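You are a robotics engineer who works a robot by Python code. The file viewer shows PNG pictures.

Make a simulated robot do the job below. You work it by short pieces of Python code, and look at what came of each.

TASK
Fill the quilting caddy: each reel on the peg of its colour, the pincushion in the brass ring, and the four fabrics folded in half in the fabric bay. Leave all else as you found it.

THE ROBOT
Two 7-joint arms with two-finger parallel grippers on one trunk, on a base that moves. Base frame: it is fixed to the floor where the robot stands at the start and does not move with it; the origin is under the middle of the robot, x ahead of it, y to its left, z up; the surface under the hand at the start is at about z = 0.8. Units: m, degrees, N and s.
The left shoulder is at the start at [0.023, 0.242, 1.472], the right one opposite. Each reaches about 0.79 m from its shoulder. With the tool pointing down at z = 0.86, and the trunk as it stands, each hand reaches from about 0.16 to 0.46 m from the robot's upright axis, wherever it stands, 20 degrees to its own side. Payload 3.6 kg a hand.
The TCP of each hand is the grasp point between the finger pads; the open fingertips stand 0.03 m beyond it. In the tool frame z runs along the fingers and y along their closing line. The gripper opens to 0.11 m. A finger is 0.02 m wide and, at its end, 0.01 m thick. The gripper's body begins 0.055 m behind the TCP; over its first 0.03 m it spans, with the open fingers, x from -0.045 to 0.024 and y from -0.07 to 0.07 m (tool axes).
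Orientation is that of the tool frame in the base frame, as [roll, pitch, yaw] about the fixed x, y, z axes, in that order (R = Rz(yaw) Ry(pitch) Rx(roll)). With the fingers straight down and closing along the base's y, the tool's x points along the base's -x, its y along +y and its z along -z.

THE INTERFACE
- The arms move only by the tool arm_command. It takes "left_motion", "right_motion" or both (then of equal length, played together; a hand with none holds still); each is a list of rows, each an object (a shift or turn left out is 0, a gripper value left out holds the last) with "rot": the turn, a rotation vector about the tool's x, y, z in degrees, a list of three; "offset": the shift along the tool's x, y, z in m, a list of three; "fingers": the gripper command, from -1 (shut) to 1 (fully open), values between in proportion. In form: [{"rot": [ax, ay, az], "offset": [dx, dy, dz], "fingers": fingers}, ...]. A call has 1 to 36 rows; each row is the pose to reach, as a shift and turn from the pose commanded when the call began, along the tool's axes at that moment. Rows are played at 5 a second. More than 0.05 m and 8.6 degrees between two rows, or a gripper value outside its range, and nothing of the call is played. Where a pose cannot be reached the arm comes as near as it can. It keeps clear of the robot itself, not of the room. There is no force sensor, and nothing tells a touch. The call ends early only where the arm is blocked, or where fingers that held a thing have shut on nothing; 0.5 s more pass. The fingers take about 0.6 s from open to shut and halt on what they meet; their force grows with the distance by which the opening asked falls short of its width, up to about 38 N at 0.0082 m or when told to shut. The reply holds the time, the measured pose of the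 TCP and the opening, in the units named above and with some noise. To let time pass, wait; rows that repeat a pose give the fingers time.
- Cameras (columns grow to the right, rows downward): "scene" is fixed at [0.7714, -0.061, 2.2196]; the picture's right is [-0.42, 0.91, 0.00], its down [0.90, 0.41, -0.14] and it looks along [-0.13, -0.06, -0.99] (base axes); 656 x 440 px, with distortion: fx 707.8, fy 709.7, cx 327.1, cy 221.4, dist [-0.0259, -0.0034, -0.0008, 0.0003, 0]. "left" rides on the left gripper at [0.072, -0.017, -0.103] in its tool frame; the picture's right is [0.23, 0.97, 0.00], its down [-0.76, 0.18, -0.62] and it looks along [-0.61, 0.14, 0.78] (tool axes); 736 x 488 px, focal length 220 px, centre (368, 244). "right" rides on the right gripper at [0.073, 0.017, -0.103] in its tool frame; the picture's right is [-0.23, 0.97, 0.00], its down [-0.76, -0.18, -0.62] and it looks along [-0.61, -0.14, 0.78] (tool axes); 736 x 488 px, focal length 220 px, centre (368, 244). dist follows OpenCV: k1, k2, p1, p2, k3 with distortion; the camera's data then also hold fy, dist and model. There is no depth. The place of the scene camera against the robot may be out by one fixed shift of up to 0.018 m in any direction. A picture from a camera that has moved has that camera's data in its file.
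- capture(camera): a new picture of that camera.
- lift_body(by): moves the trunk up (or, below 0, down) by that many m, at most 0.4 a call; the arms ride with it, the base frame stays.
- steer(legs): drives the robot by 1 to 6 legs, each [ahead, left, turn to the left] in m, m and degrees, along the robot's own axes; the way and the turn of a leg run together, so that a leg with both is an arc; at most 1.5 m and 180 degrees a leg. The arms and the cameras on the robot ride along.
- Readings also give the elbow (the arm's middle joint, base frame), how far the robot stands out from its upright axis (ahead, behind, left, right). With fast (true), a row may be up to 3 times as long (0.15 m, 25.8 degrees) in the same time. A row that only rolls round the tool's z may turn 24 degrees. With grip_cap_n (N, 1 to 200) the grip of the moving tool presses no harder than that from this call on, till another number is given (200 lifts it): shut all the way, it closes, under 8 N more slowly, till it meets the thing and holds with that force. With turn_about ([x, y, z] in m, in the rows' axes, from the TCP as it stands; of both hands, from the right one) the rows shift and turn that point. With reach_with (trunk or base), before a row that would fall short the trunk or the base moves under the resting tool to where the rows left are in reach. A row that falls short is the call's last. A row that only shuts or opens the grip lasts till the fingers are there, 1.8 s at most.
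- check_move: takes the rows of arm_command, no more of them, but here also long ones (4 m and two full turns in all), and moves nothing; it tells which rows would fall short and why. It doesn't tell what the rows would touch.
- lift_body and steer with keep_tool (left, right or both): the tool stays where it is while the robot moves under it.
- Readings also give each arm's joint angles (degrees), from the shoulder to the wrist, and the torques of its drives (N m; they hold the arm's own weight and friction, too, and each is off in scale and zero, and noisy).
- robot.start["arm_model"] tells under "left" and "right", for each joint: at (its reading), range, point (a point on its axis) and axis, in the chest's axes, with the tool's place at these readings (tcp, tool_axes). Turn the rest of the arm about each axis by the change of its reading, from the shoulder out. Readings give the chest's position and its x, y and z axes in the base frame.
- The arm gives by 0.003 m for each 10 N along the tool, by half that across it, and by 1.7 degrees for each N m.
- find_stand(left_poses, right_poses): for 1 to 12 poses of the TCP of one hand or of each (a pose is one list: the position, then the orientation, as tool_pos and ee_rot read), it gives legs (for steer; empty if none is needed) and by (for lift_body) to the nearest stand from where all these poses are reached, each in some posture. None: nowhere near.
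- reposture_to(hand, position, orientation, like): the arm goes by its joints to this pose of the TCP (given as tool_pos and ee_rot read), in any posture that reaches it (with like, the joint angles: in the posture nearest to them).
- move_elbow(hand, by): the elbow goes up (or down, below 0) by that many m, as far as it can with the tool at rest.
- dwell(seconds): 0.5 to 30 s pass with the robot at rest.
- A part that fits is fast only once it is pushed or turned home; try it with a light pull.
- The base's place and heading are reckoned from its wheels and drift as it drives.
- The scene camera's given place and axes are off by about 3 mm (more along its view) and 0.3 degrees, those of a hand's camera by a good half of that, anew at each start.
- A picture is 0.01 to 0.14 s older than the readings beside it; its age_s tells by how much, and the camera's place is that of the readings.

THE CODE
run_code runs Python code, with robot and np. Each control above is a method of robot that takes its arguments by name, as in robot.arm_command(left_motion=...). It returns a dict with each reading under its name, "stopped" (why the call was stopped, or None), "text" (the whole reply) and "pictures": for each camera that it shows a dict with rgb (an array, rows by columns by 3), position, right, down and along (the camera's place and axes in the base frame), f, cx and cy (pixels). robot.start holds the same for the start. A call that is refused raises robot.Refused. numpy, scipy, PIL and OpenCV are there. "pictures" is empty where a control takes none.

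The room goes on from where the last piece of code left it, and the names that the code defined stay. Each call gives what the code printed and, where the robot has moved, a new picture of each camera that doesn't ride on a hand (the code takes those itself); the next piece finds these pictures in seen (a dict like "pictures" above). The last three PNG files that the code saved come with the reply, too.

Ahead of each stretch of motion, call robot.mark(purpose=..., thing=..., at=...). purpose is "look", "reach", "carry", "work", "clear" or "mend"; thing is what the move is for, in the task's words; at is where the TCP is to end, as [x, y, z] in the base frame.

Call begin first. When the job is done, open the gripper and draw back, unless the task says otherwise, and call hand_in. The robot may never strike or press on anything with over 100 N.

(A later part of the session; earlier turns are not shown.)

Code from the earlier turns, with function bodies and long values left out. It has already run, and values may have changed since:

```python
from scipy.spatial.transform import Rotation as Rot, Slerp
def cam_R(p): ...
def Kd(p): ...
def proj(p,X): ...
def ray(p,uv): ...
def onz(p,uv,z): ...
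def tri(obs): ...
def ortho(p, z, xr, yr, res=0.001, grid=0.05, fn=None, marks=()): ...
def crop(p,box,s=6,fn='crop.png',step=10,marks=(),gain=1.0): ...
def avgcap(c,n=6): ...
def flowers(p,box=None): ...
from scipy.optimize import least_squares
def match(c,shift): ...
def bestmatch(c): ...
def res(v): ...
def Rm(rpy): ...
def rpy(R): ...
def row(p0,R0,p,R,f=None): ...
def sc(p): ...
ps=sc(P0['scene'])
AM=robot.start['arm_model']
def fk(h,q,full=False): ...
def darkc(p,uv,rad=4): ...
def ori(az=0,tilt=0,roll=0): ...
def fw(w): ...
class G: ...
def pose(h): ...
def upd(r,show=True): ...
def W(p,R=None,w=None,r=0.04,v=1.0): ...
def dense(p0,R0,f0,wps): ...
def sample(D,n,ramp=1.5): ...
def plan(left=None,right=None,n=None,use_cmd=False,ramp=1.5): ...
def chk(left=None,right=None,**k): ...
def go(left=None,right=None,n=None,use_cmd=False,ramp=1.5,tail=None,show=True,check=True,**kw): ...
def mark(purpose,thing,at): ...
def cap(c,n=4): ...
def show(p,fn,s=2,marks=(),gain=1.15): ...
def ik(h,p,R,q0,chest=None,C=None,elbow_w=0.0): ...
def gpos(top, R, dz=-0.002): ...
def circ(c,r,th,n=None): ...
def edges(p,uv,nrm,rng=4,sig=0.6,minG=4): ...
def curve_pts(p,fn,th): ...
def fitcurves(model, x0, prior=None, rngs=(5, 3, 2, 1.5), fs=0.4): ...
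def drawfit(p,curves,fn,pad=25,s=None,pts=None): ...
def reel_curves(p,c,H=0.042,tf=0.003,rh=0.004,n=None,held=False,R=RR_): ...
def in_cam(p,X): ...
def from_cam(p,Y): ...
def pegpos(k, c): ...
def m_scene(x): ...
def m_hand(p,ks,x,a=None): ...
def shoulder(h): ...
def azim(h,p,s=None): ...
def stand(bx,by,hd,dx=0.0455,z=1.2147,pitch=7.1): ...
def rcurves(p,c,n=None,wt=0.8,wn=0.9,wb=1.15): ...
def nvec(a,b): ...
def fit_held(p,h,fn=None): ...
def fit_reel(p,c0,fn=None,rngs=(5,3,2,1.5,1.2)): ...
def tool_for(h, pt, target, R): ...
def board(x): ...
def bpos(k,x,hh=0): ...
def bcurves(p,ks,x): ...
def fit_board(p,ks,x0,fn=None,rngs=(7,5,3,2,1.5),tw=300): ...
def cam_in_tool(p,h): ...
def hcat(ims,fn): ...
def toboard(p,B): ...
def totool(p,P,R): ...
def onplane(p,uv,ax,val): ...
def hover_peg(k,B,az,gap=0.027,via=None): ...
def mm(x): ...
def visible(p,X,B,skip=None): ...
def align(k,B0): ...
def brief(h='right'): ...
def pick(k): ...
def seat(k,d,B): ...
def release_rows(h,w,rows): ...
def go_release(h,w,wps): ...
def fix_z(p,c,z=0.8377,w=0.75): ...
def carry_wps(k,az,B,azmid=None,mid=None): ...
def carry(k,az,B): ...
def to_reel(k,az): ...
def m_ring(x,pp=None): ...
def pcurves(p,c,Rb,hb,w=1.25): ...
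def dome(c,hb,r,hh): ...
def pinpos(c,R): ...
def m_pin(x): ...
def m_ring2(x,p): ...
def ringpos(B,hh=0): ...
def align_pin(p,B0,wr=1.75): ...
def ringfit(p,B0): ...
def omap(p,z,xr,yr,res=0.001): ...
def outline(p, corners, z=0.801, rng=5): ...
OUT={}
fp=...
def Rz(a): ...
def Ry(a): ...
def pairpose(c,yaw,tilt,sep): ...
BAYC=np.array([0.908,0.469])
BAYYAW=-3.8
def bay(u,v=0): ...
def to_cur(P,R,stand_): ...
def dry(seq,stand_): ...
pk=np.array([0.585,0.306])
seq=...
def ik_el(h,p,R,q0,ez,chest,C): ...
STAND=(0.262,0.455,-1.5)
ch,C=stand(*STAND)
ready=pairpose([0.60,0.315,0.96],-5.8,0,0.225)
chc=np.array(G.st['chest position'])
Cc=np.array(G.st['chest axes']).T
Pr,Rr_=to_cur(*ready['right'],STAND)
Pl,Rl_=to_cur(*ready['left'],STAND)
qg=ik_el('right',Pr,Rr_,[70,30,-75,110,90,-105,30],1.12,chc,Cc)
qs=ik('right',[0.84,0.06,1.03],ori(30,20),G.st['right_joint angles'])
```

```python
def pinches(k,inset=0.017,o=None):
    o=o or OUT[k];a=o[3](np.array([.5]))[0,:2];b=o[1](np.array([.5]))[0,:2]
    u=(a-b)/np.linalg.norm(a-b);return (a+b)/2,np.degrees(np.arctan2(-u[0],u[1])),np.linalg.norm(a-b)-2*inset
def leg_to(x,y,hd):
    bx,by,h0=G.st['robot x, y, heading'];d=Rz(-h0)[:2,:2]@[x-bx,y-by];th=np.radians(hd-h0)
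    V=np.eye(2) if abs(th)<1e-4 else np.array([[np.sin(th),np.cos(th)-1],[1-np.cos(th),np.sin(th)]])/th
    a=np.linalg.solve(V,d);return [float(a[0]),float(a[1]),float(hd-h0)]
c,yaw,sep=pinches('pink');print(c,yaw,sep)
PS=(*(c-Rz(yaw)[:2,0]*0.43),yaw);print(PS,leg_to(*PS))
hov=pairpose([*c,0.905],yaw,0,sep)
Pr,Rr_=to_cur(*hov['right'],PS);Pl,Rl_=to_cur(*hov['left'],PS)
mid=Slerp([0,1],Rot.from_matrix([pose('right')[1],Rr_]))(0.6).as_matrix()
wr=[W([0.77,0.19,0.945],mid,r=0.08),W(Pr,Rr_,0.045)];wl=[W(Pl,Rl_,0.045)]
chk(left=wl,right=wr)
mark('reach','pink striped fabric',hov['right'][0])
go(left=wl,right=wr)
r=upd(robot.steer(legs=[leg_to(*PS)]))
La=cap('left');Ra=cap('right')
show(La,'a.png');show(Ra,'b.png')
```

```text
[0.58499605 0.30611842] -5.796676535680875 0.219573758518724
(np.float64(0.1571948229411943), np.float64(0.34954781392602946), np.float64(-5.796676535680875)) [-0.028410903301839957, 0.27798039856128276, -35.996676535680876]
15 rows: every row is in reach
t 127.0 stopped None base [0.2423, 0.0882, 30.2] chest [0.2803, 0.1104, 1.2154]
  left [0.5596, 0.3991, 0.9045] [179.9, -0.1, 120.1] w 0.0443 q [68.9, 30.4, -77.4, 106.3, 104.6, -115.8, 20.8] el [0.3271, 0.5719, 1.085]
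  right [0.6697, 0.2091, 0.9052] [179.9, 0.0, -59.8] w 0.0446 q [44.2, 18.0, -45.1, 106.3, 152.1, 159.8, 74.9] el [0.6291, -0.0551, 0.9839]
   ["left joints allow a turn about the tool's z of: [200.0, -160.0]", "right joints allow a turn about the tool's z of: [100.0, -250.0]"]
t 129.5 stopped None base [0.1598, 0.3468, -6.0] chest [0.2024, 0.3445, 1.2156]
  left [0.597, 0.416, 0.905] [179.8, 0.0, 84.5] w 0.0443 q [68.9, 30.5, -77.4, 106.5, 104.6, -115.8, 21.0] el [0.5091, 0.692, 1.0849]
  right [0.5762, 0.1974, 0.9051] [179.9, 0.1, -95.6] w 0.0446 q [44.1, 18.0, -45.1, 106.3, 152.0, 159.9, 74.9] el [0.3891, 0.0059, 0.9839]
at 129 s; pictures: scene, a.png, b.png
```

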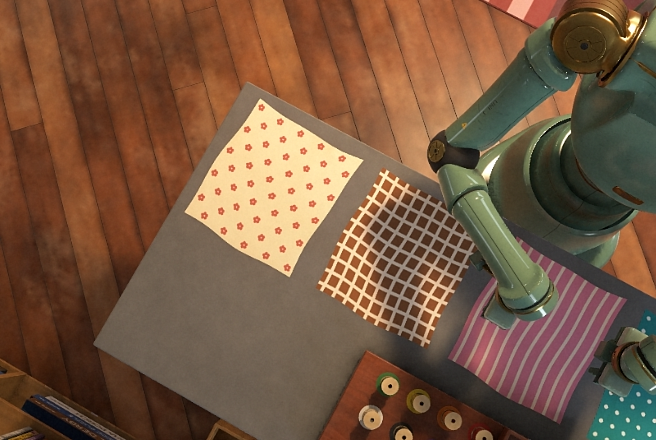

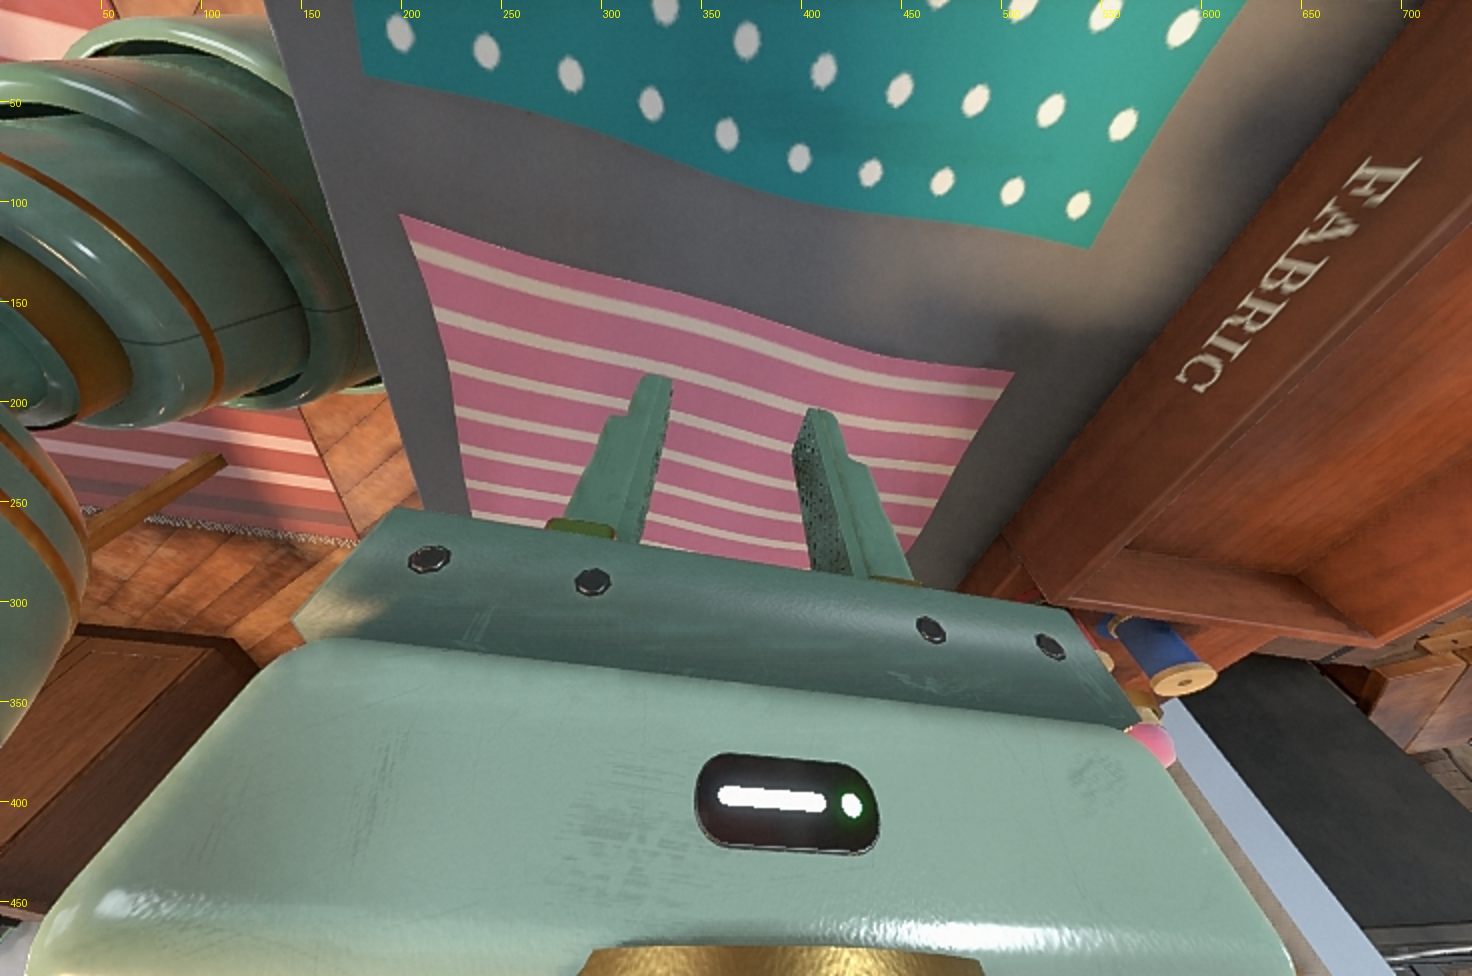

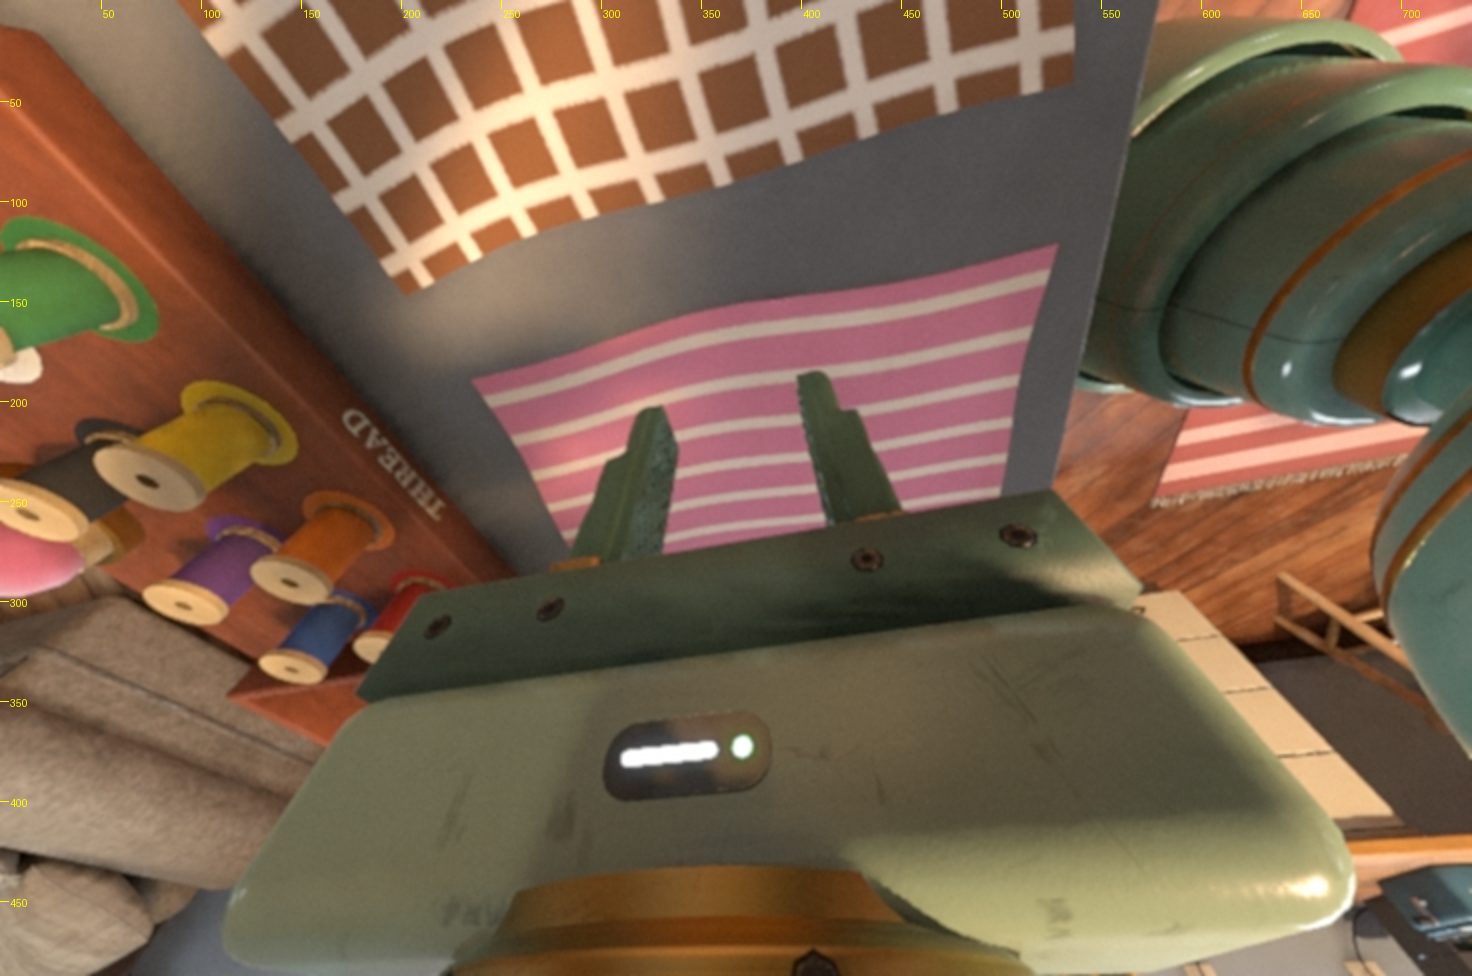

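```python
def fit_side(p,h,o,x0=(0,0,0,0),tf=0.4):
    c=np.mean([f(np.array([0.]))[0] for f in o],0)
    def tr(x,X): return (X-c)@Rz(x[3]*573).T+c+x[:3]
    parts=[(3,np.linspace(.02,.98,60)),(0,np.linspace(.02,tf,20)),(2,np.linspace(1-tf,.98,20))] if h=='left' else [(1,np.linspace(.02,.98,60)),(2,np.linspace(.02,tf,20)),(0,np.linspace(1-tf,.98,20))]
    mdl=lambda x:[(p,(lambda t,i=i:tr(x,o[i](t))),T) for i,T in parts]
    x,e=fitcurves(mdl,x0,prior=lambda x:(x-np.array(x0))*np.array([10,10,100,100]),rngs=(6,4,2,1.5),fs=0.6)
    m=tr(x,o[3 if h=='left' else 1](np.array([.5])))[0]
    print(h,'shift',(x[:3]*1000).round(1),'yaw',round(x[3]*573,2),'res',round(e,2),'mid',m.round(4))
    return m,drawfit(p,[f(T) for _,f,T in mdl(x)]+[m[None]],None,pad=10,s=2)
ml,i1=fit_side(La,'left',OUT['pink'],(0,-0.004,0,0));mr,i2=fit_side(Ra,'right',OUT['pink'],(0.002,0.002,-0.006,0))
hcat([i1,i2],'a.png')
```

```text
left shift [-2.3 -2.1  0.6] yaw 0.1 res 0.13 mid [0.5953 0.4302 0.8016]
right shift [-1.5  5.  -5.8] yaw 0.46 res 0.1 mid [0.5717 0.1849 0.7952]
at 129 s; pictures: a.png
```

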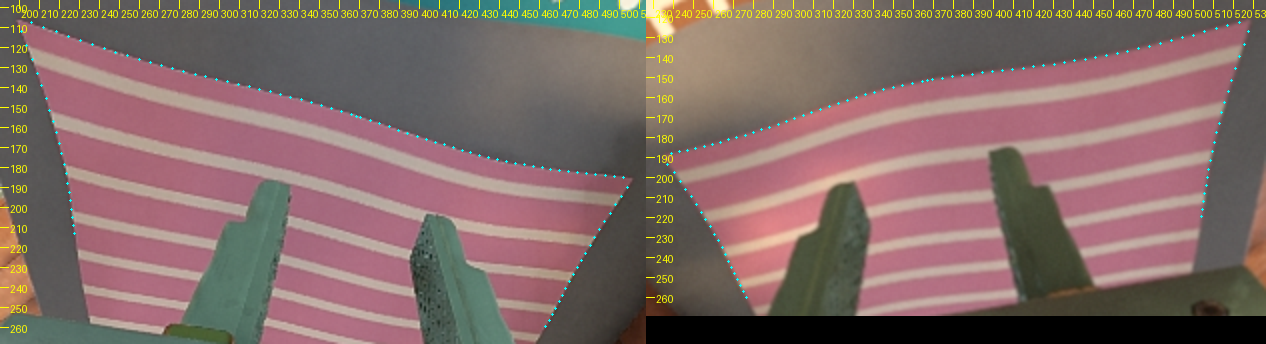

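```python
def grasp_targets(ml,mr,inset=0.017):
    u=(ml-mr)[:2];u/=np.linalg.norm(u);yaw=np.degrees(np.arctan2(-u[0],u[1]));u=np.r_[u,0]
    return {'left':(ml-u*inset+[0,0,0.03],Rz(yaw)@ori(-90)),'right':(mr+u*inset+[0,0,0.03],Rz(yaw)@ori(90))},yaw
gt,yaw=grasp_targets(ml,mr);print(yaw)
tq={h:np.array(G.st[h+'_joint torques']) for h in gt}
mark('reach','pink striped fabric',gt['right'][0])
go(**{h:[W(gt[h][0]+[0,0,0.012],gt[h][1],r=0.008,v=0.7),W(gt[h][0]-[0,0,0.002],v=0.15)] for h in gt},show=False)
for h in gt: brief(h);print('  lag mm',((pose(h)[0]-G.cmd[h][0])*1000).round(1),'dtq',(np.array(G.st[h+'_joint torques'])-tq[h]).round(2))
Lb=cap('left');Rb=cap('right')
hcat([crop(Lb,(250,130,500,290),3,None),crop(Rb,(250,130,500,290),3,None)],'a.png')
```

```text
-5.495472942018477
t 130.8 left [0.5925, 0.4124, 0.8317] [180.0, -0.1, 84.5] w 0.0443 q [59.9, 28.1, -78.0, 99.3, 91.4, -107.6, 12.5] el [0.4889, 0.681, 1.044] None [0.2006, 0.3442, 1.2161]
  lag mm [-1.2 -0.9  2.1] dtq [-1.15 -0.69 -1.94  0.32  0.    0.26  0.03]
t 130.8 right [0.5733, 0.2014, 0.8308] [179.7, 0.1, -95.6] w 0.0446 q [32.2, 11.4, -38.5, 98.6, 149.1, 143.9, 75.9] el [0.3449, 0.043, 0.9441] None [0.2006, 0.3442, 1.2161]
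  lag mm [-0.1 -0.4  7.6] dtq [-6.3  -1.15 -3.3  -3.35  0.06 -0.51  0.02]
at 131 s; pictures: scene, a.png
```

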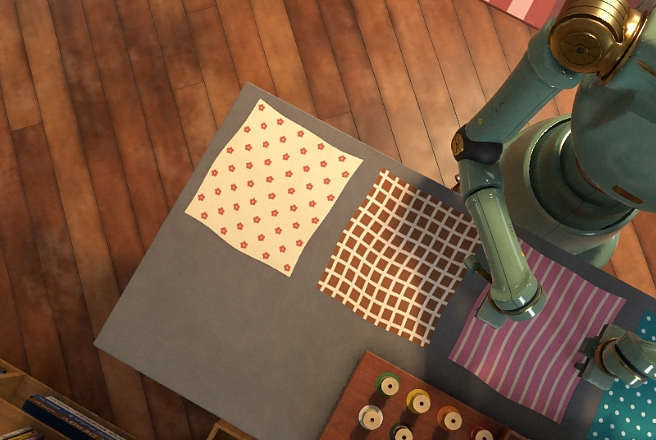

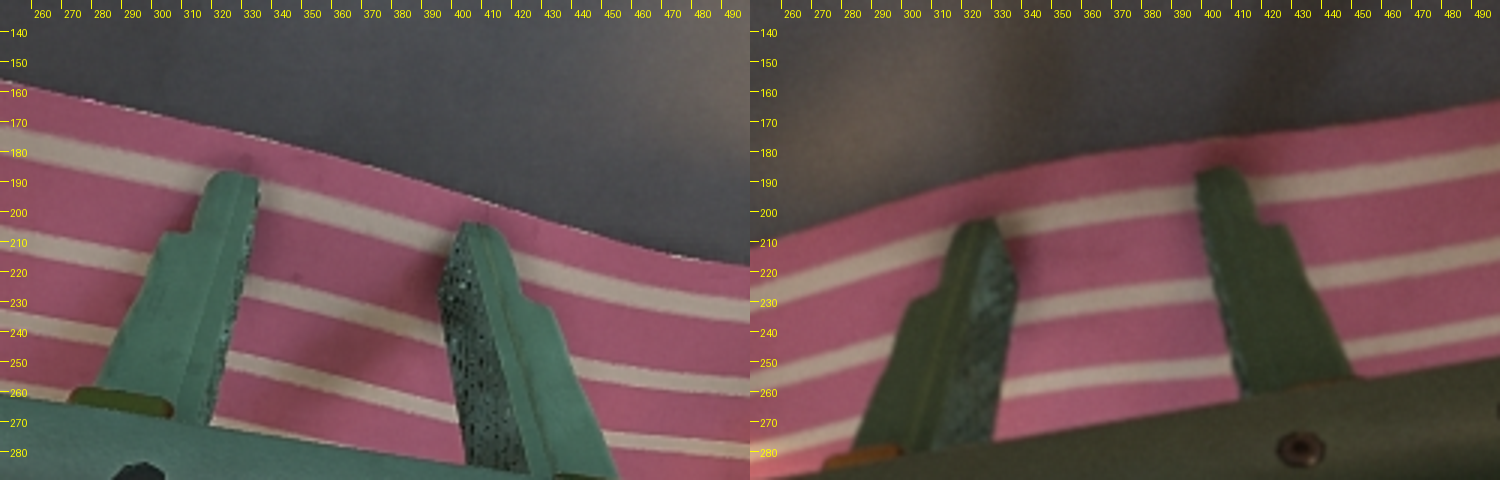

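```python
ZC={'left':0.8317,'right':0.8308}
mark('reach','pink striped fabric',pose('right')[0])
out={}
for h in gt:
    pc,Rc=G.cmd[h];t=np.r_[pc[:2],ZC[h]-0.003]
    out[h+'_motion']=[row(pc,Rc,t,Rc,fw(w)) for w in (0.04,0.026,0.012,0.0,0.0)];G.cmd[h]=(t,Rc);G.f[h]=-1
upd(robot.arm_command(**out,grip_cap_n=200))
Lb=cap('left');Rb=cap('right')
show(Lb,'a.png');show(Rb,'b.png')
```

```text
t 137.3 stopped None base [0.1598, 0.3465, -5.9] chest [0.2009, 0.3441, 1.2156]
  left [0.5928, 0.4122, 0.8317] [179.8, 0.1, 84.3] w 0.0014 q [59.8, 28.3, -77.9, 99.6, 91.2, -107.4, 12.4] el [0.489, 0.6818, 1.0441]
  right [0.5729, 0.2019, 0.8308] [-180.0, 0.2, -95.6] w 0.0025 q [31.9, 11.4, -38.5, 99.2, 148.8, 143.9, 75.9] el [0.3441, 0.0429, 0.942]
   ["left joints allow a turn about the tool's z of: [180.0, -160.0]", "right joints allow a turn about the tool's z of: [110.0, -260.0]"]
at 137 s; pictures: scene, a.png, b.png
```

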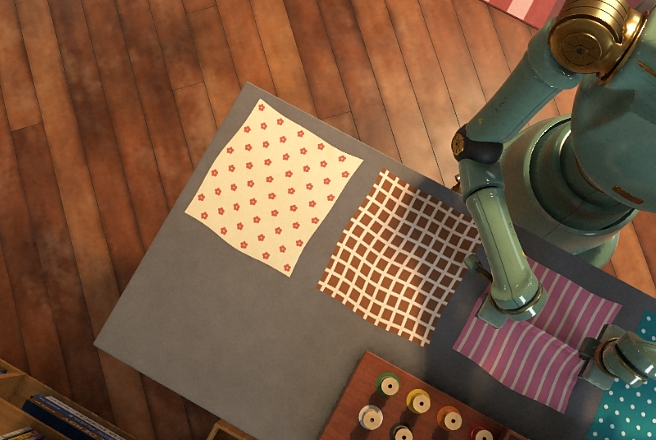

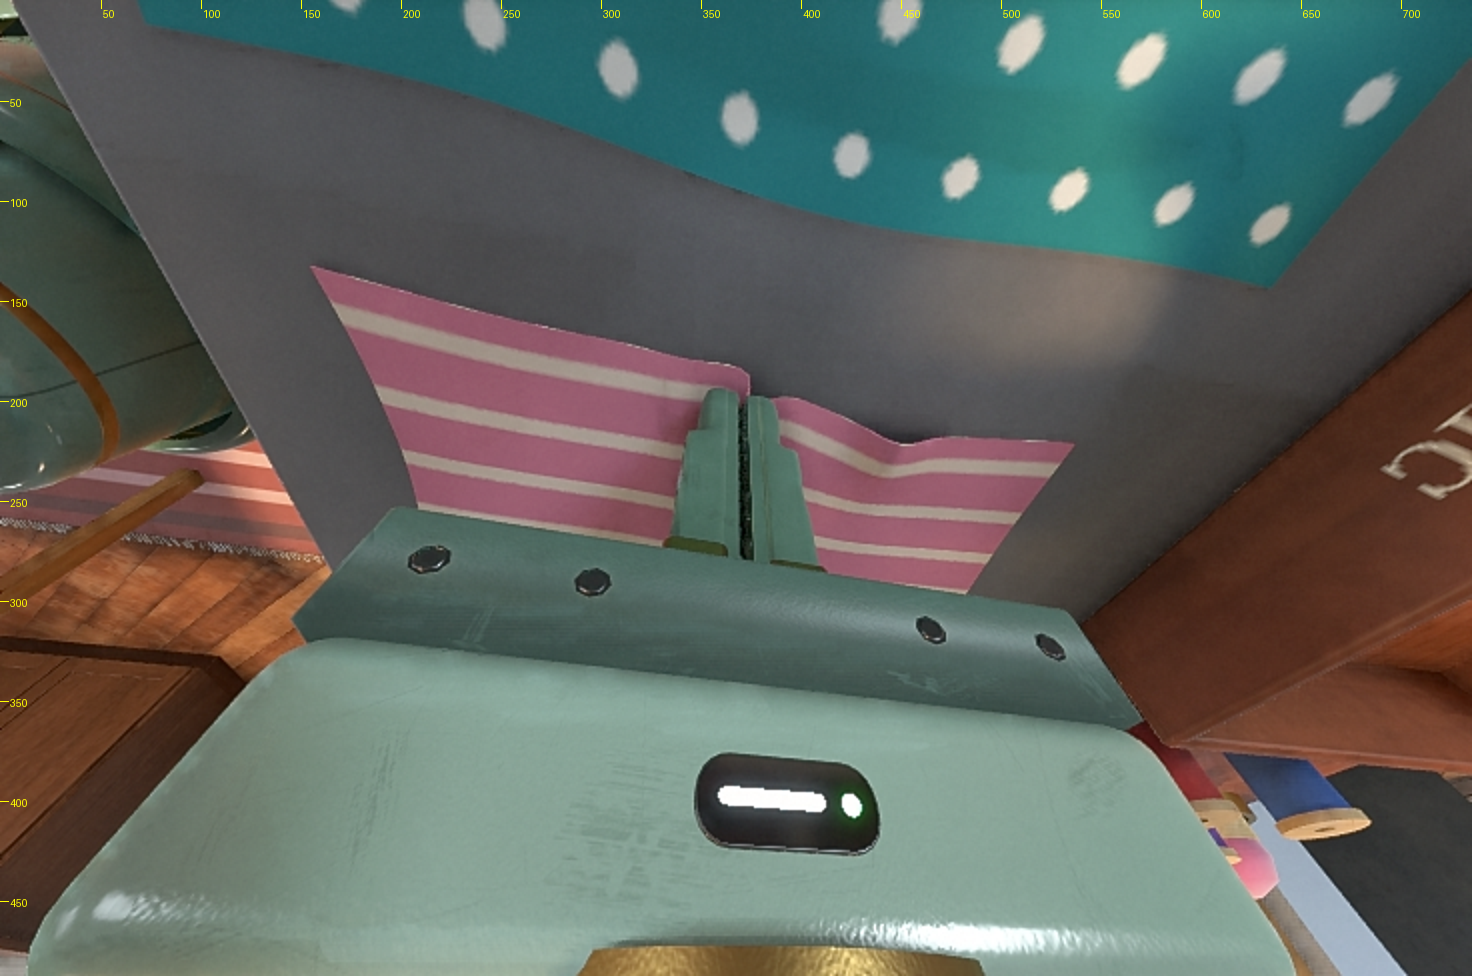

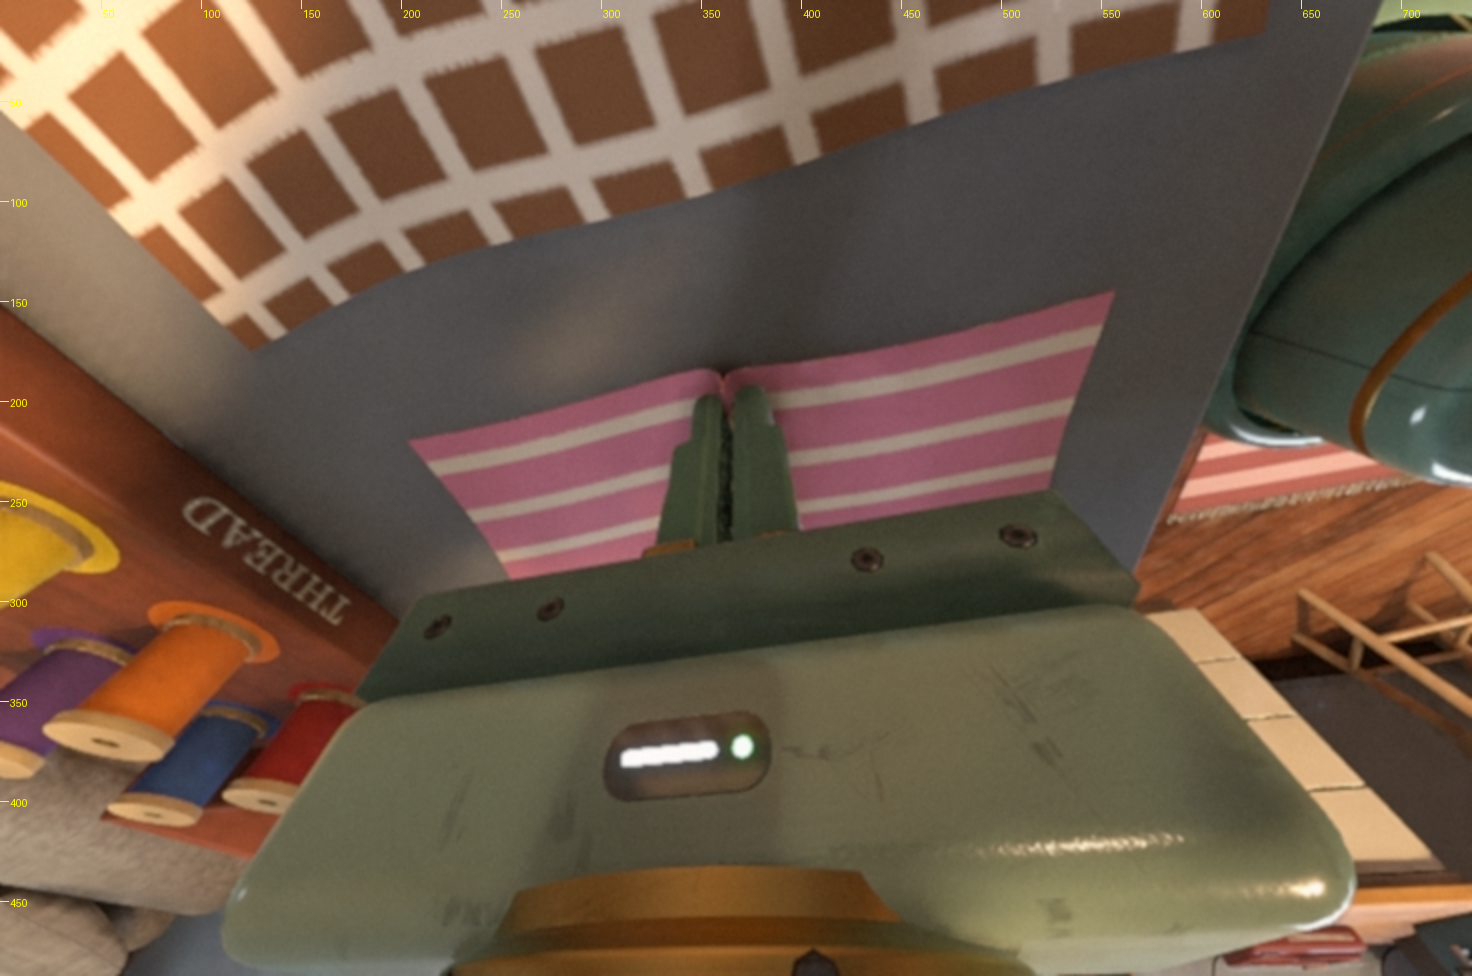

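```python
print('left corners',onz(Lb,[(155.5,133),(537,222)],0.8016).round(4),'tcp',pose('left')[0]);print('before',onz(La,[(200,107),(507,186)],0.8016).round(4))
print('right corners',onz(Rb,[(557,145.5),(204,220)],0.7952).round(4),'tcp',pose('right')[0]);print('before',onz(Ra,[(529,121.5),(235.5,189.5)],0.7952).round(4))
hcat([crop(Lb,(330,160,480,240),6,None,gain=1.3),crop(Rb,(320,165,410,245),6,None,gain=1.3)],'a.png')
G.sep=np.linalg.norm((pose('left')[0]-pose('right')[0])[:2]);print(G.sep)
def pair_now():
    a,b=pose('left')[0],pose('right')[0];u=(a-b)[:2];u/=np.linalg.norm(u);return (a+b)/2,np.degrees(np.arctan2(-u[0],u[1]))
def pair_wps(L,sep=None):
    # L: (centre, yaw, tilt, options)
    w={'left':[],'right':[]}
    for c,yaw,tilt,o in L:
        o=dict(o);pp=pairpose(c,yaw,tilt,o.pop('sep',sep or G.sep))
        for h in w: w[h].append(W(pp[h][0],pp[h][1],**o))
    return w
c,yaw=pair_now();print(c,yaw)
for tl,dx,zz in [(15,0.04,1.0),(20,0.05,1.0),(25,0.07,1.02)]:
    w=pair_wps([(c+[0,0,0.07],yaw,tl*0.3,dict(v=0.5,r=0.05)),(np.r_[c[:2]+Rz(yaw)[:2,0]*dx,zz],yaw,tl,dict(v=0.6))]);chk(**w)
```

```text
left corners [[0.4698 0.4439 0.8016]
 [0.7153 0.417  0.8016]] tcp [0.5928 0.4122 0.8317]
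before [[0.456  0.4486 0.8016]
 [0.7363 0.4187 0.8016]]
right corners [[0.454  0.2018 0.7952]
 [0.6912 0.1765 0.7952]] tcp [0.5729 0.2019 0.8308]
before [[0.4323 0.2057 0.7952]
 [0.7121 0.1767 0.7952]]
0.21123943760576527
[0.58285 0.30705 0.83125] -5.405615892284676
9 rows: every row is in reach
9 rows: every row is in reach
10 rows: every row is in reach
at 137 s; pictures: scene, a.png
```

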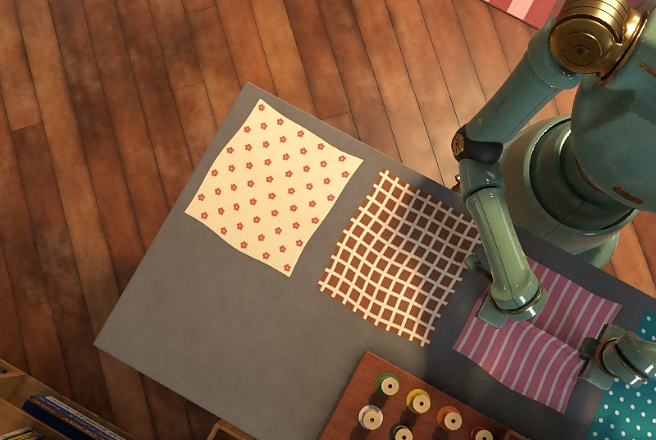

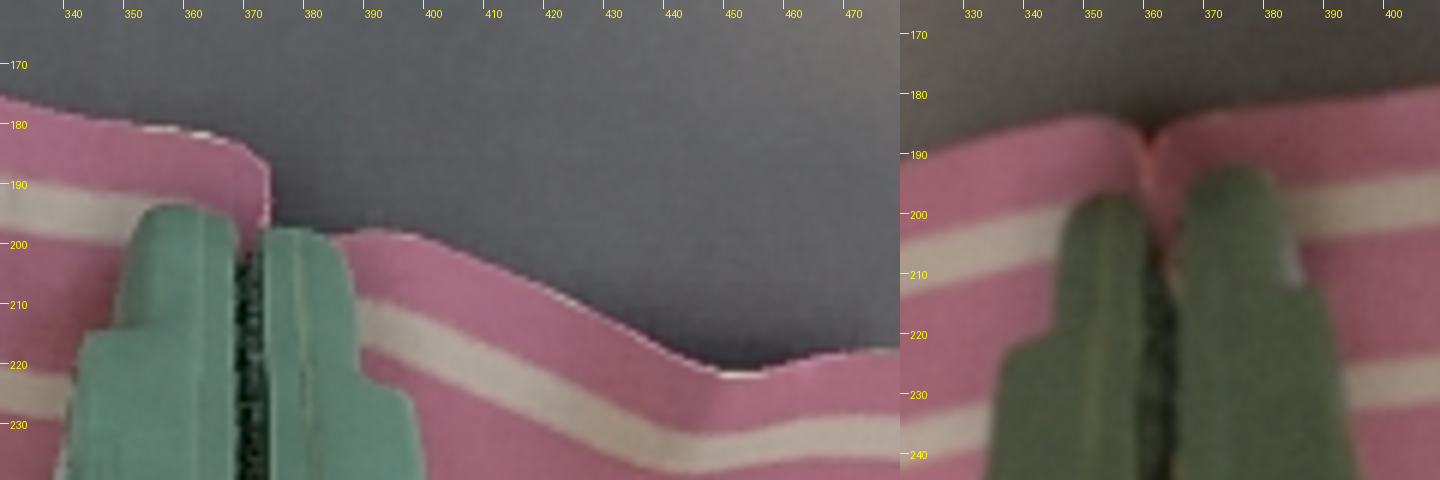

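```python
w=pair_wps([(c+[0,0,0.07],yaw,5,dict(v=0.4,r=0.05)),(np.r_[c[:2]+Rz(yaw)[:2,0]*0.04,1.0],yaw,18,dict(v=0.5))])
mark('work','pink striped fabric',w['right'][-1]['p'])
go(**w)
Lc=cap('left');Rc_=cap('right')
show(Lc,'a.png');show(Rc_,'b.png')
```

```text
t 139.9 stopped None base [0.1598, 0.3465, -5.9] chest [0.2026, 0.3438, 1.2152]
  left [0.6346, 0.4085, 0.9972] [162.5, -0.1, 84.7] w 0.0014 q [78.8, 31.5, -75.4, 114.5, 101.2, -120.2, 28.4] el [0.526, 0.695, 1.132]
  right [0.6133, 0.1979, 0.9968] [-162.2, -0.2, -95.3] w 0.0022 q [54.6, 19.2, -46.7, 114.8, 145.9, 162.6, 76.0] el [0.4251, -0.0039, 1.0241]
   ["left joints allow a turn about the tool's z of: [210.0, -140.0]", "right joints allow a turn about the tool's z of: [90.0, -260.0]"]
at 141 s; pictures: scene, a.png, b.png
```

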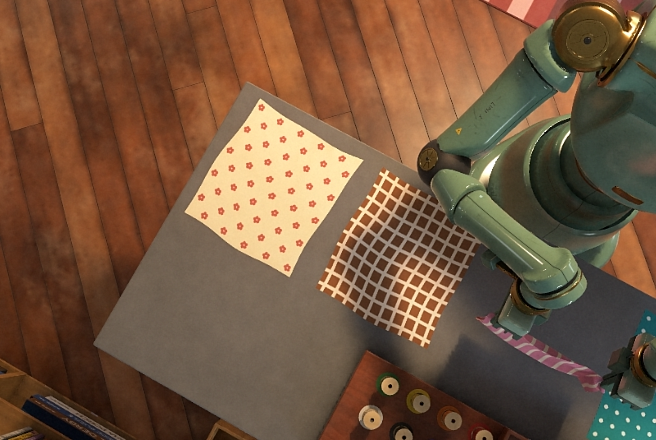

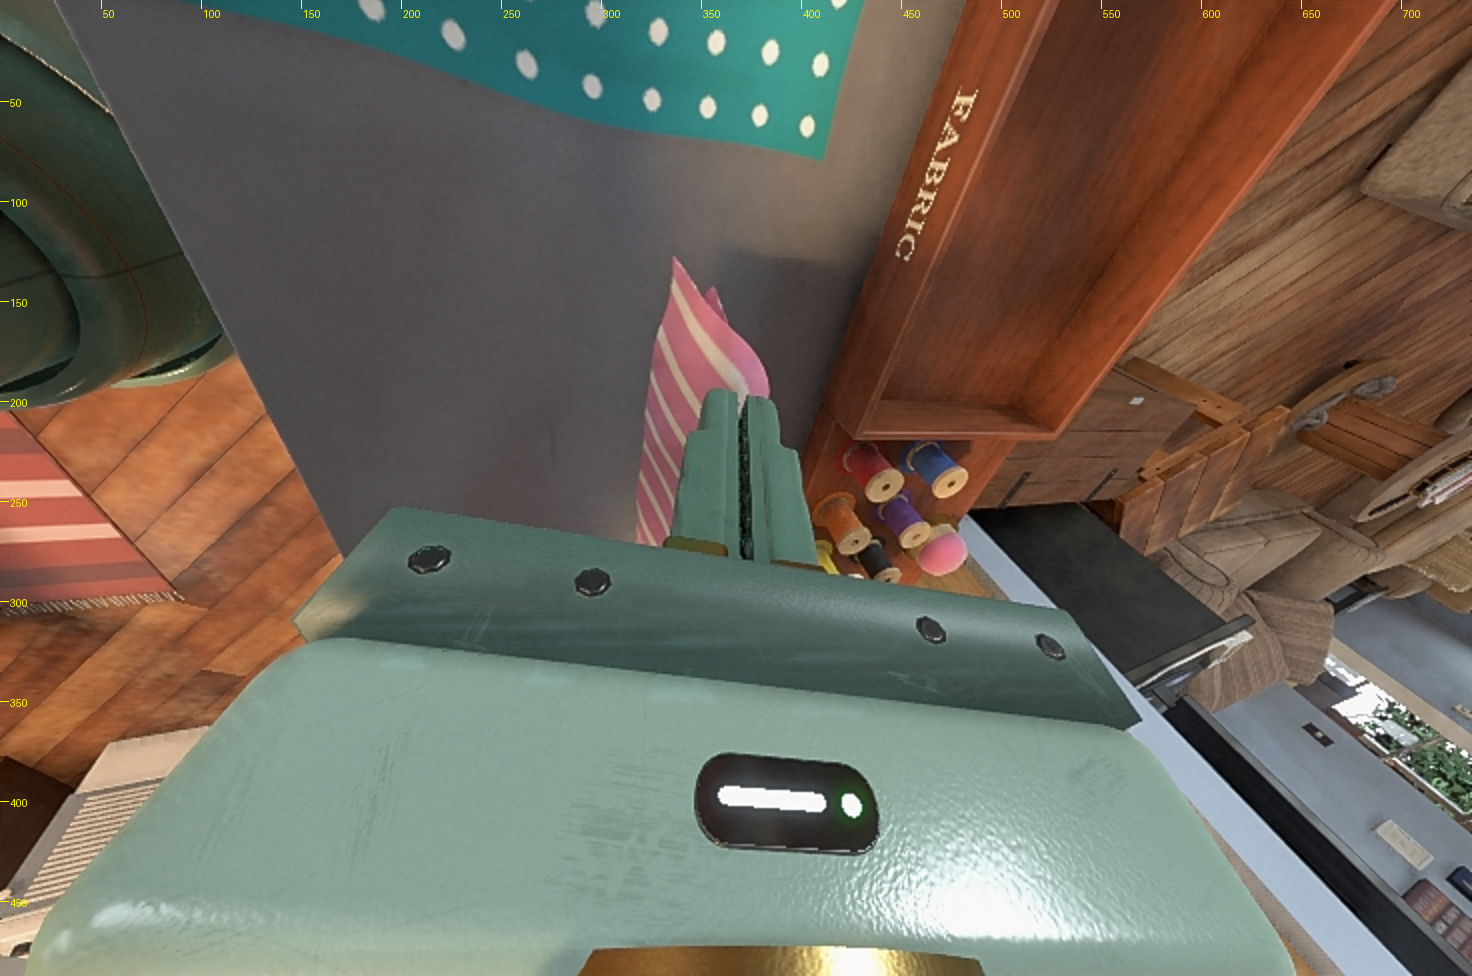

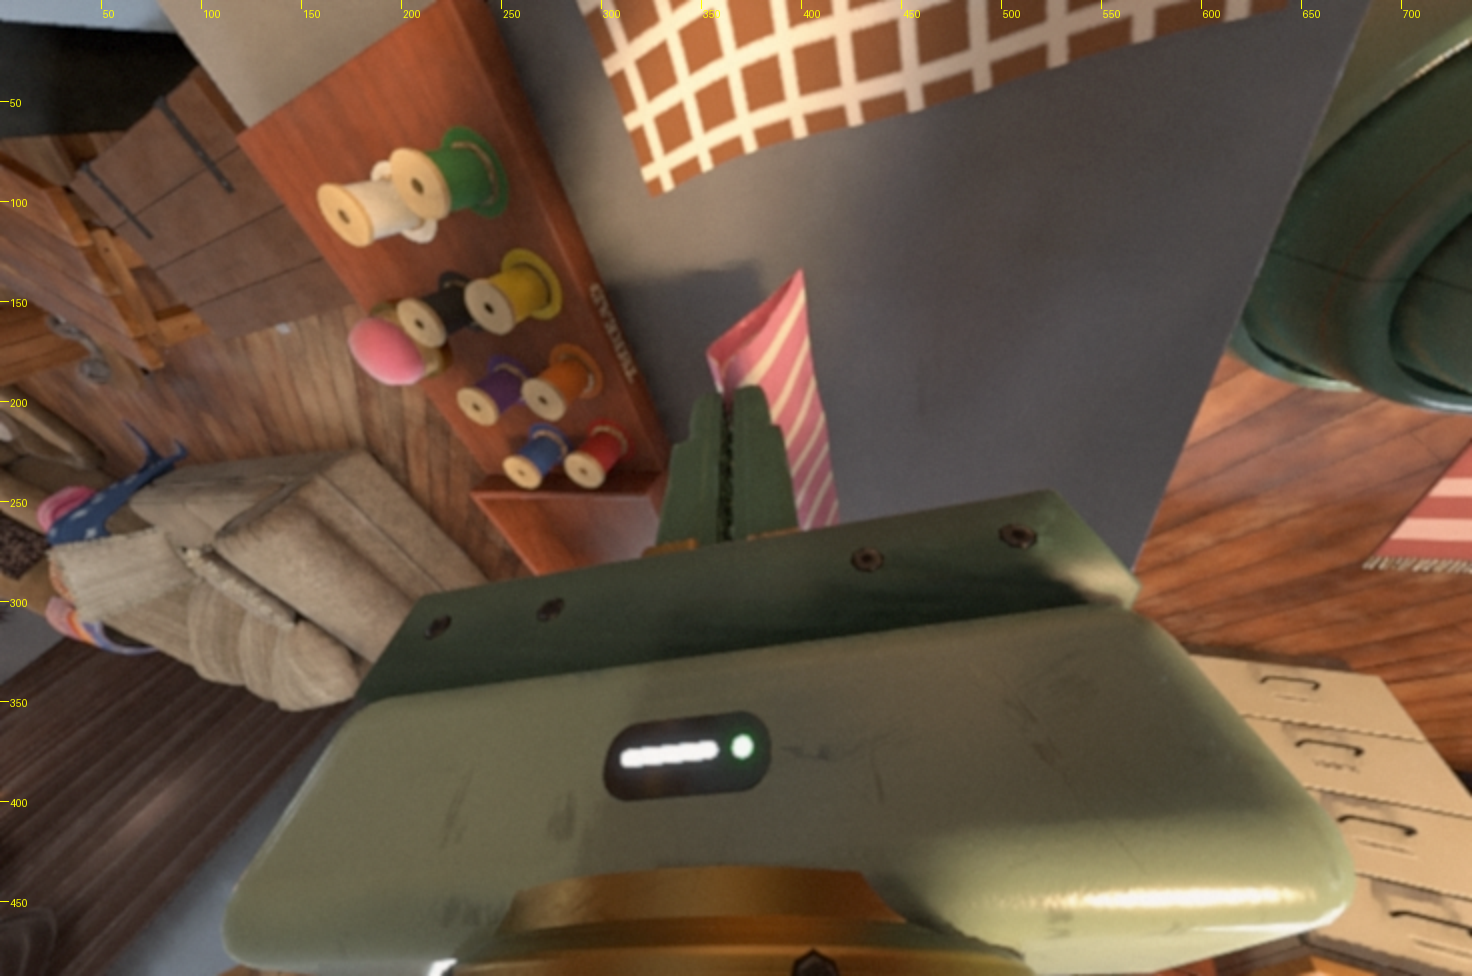

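```python
Sc=sc(cap('scene'))
hcat([crop(Sc,(465,295,625,405),5,None,gain=1.3),crop(Lc,(310,115,400,215),5,None,gain=1.2),crop(Rc_,(340,120,430,220),5,None,gain=1.2)],'a.png')
for h,p,uvs in (('left',Lc,[(336,128),(356,143)]),('right',Rc_,[(400,134)])):
    P,R=pose(h);tip=P+R[:,2]*0.03;print(h,'tip',tip.round(4))
    for uv in uvs:
        v=ray(p,uv)[0]
        for L in (0.115,0.13,0.14):
            o=p['position']-tip;s=-o@v+np.sqrt((o@v)**2-o@o+L*L);print('  ',L,(p['position']+v*s-tip).round(3))
STAND=(0.262,0.455,-1.5)
mark('carry','pink striped fabric',[0.74,0.34,0.997])
r=upd(robot.steer(legs=[leg_to(*STAND)]))
Ld=cap('left');Rd=cap('right')
show(Ld,'b.png');show(Rd,'c.png')
```

```text
left tip [0.6436 0.4077 0.9686]
   0.115 [-0.002  0.022 -0.113]
   0.13 [ 0.002  0.019 -0.129]
   0.14 [ 0.004  0.016 -0.139]
   0.115 [ 0.02   0.01  -0.113]
   0.13 [ 0.025  0.005 -0.128]
   0.14 [ 0.027  0.003 -0.137]
right tip [0.6224 0.197  0.9682]
   0.115 [-0.004 -0.014 -0.114]
   0.13 [-0.    -0.011 -0.13 ]
   0.14 [ 0.002 -0.009 -0.14 ]
t 142.5 stopped None base [0.2594, 0.4582, -1.1] chest [0.305, 0.457, 1.2153]
  left [0.7306, 0.5541, 0.9973] [162.5, -0.1, 89.0] w 0.0014 q [78.8, 31.5, -75.5, 114.6, 101.2, -120.2, 28.5] el [0.6019, 0.8321, 1.132]
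  right [0.7258, 0.3429, 0.9971] [-161.8, -0.1, -91.0] w 0.0022 q [54.3, 19.1, -46.6, 115.1, 145.6, 162.3, 76.2] el [0.553, 0.1288, 1.0232]
at 143 s; pictures: scene, a.png, b.png, c.png
```

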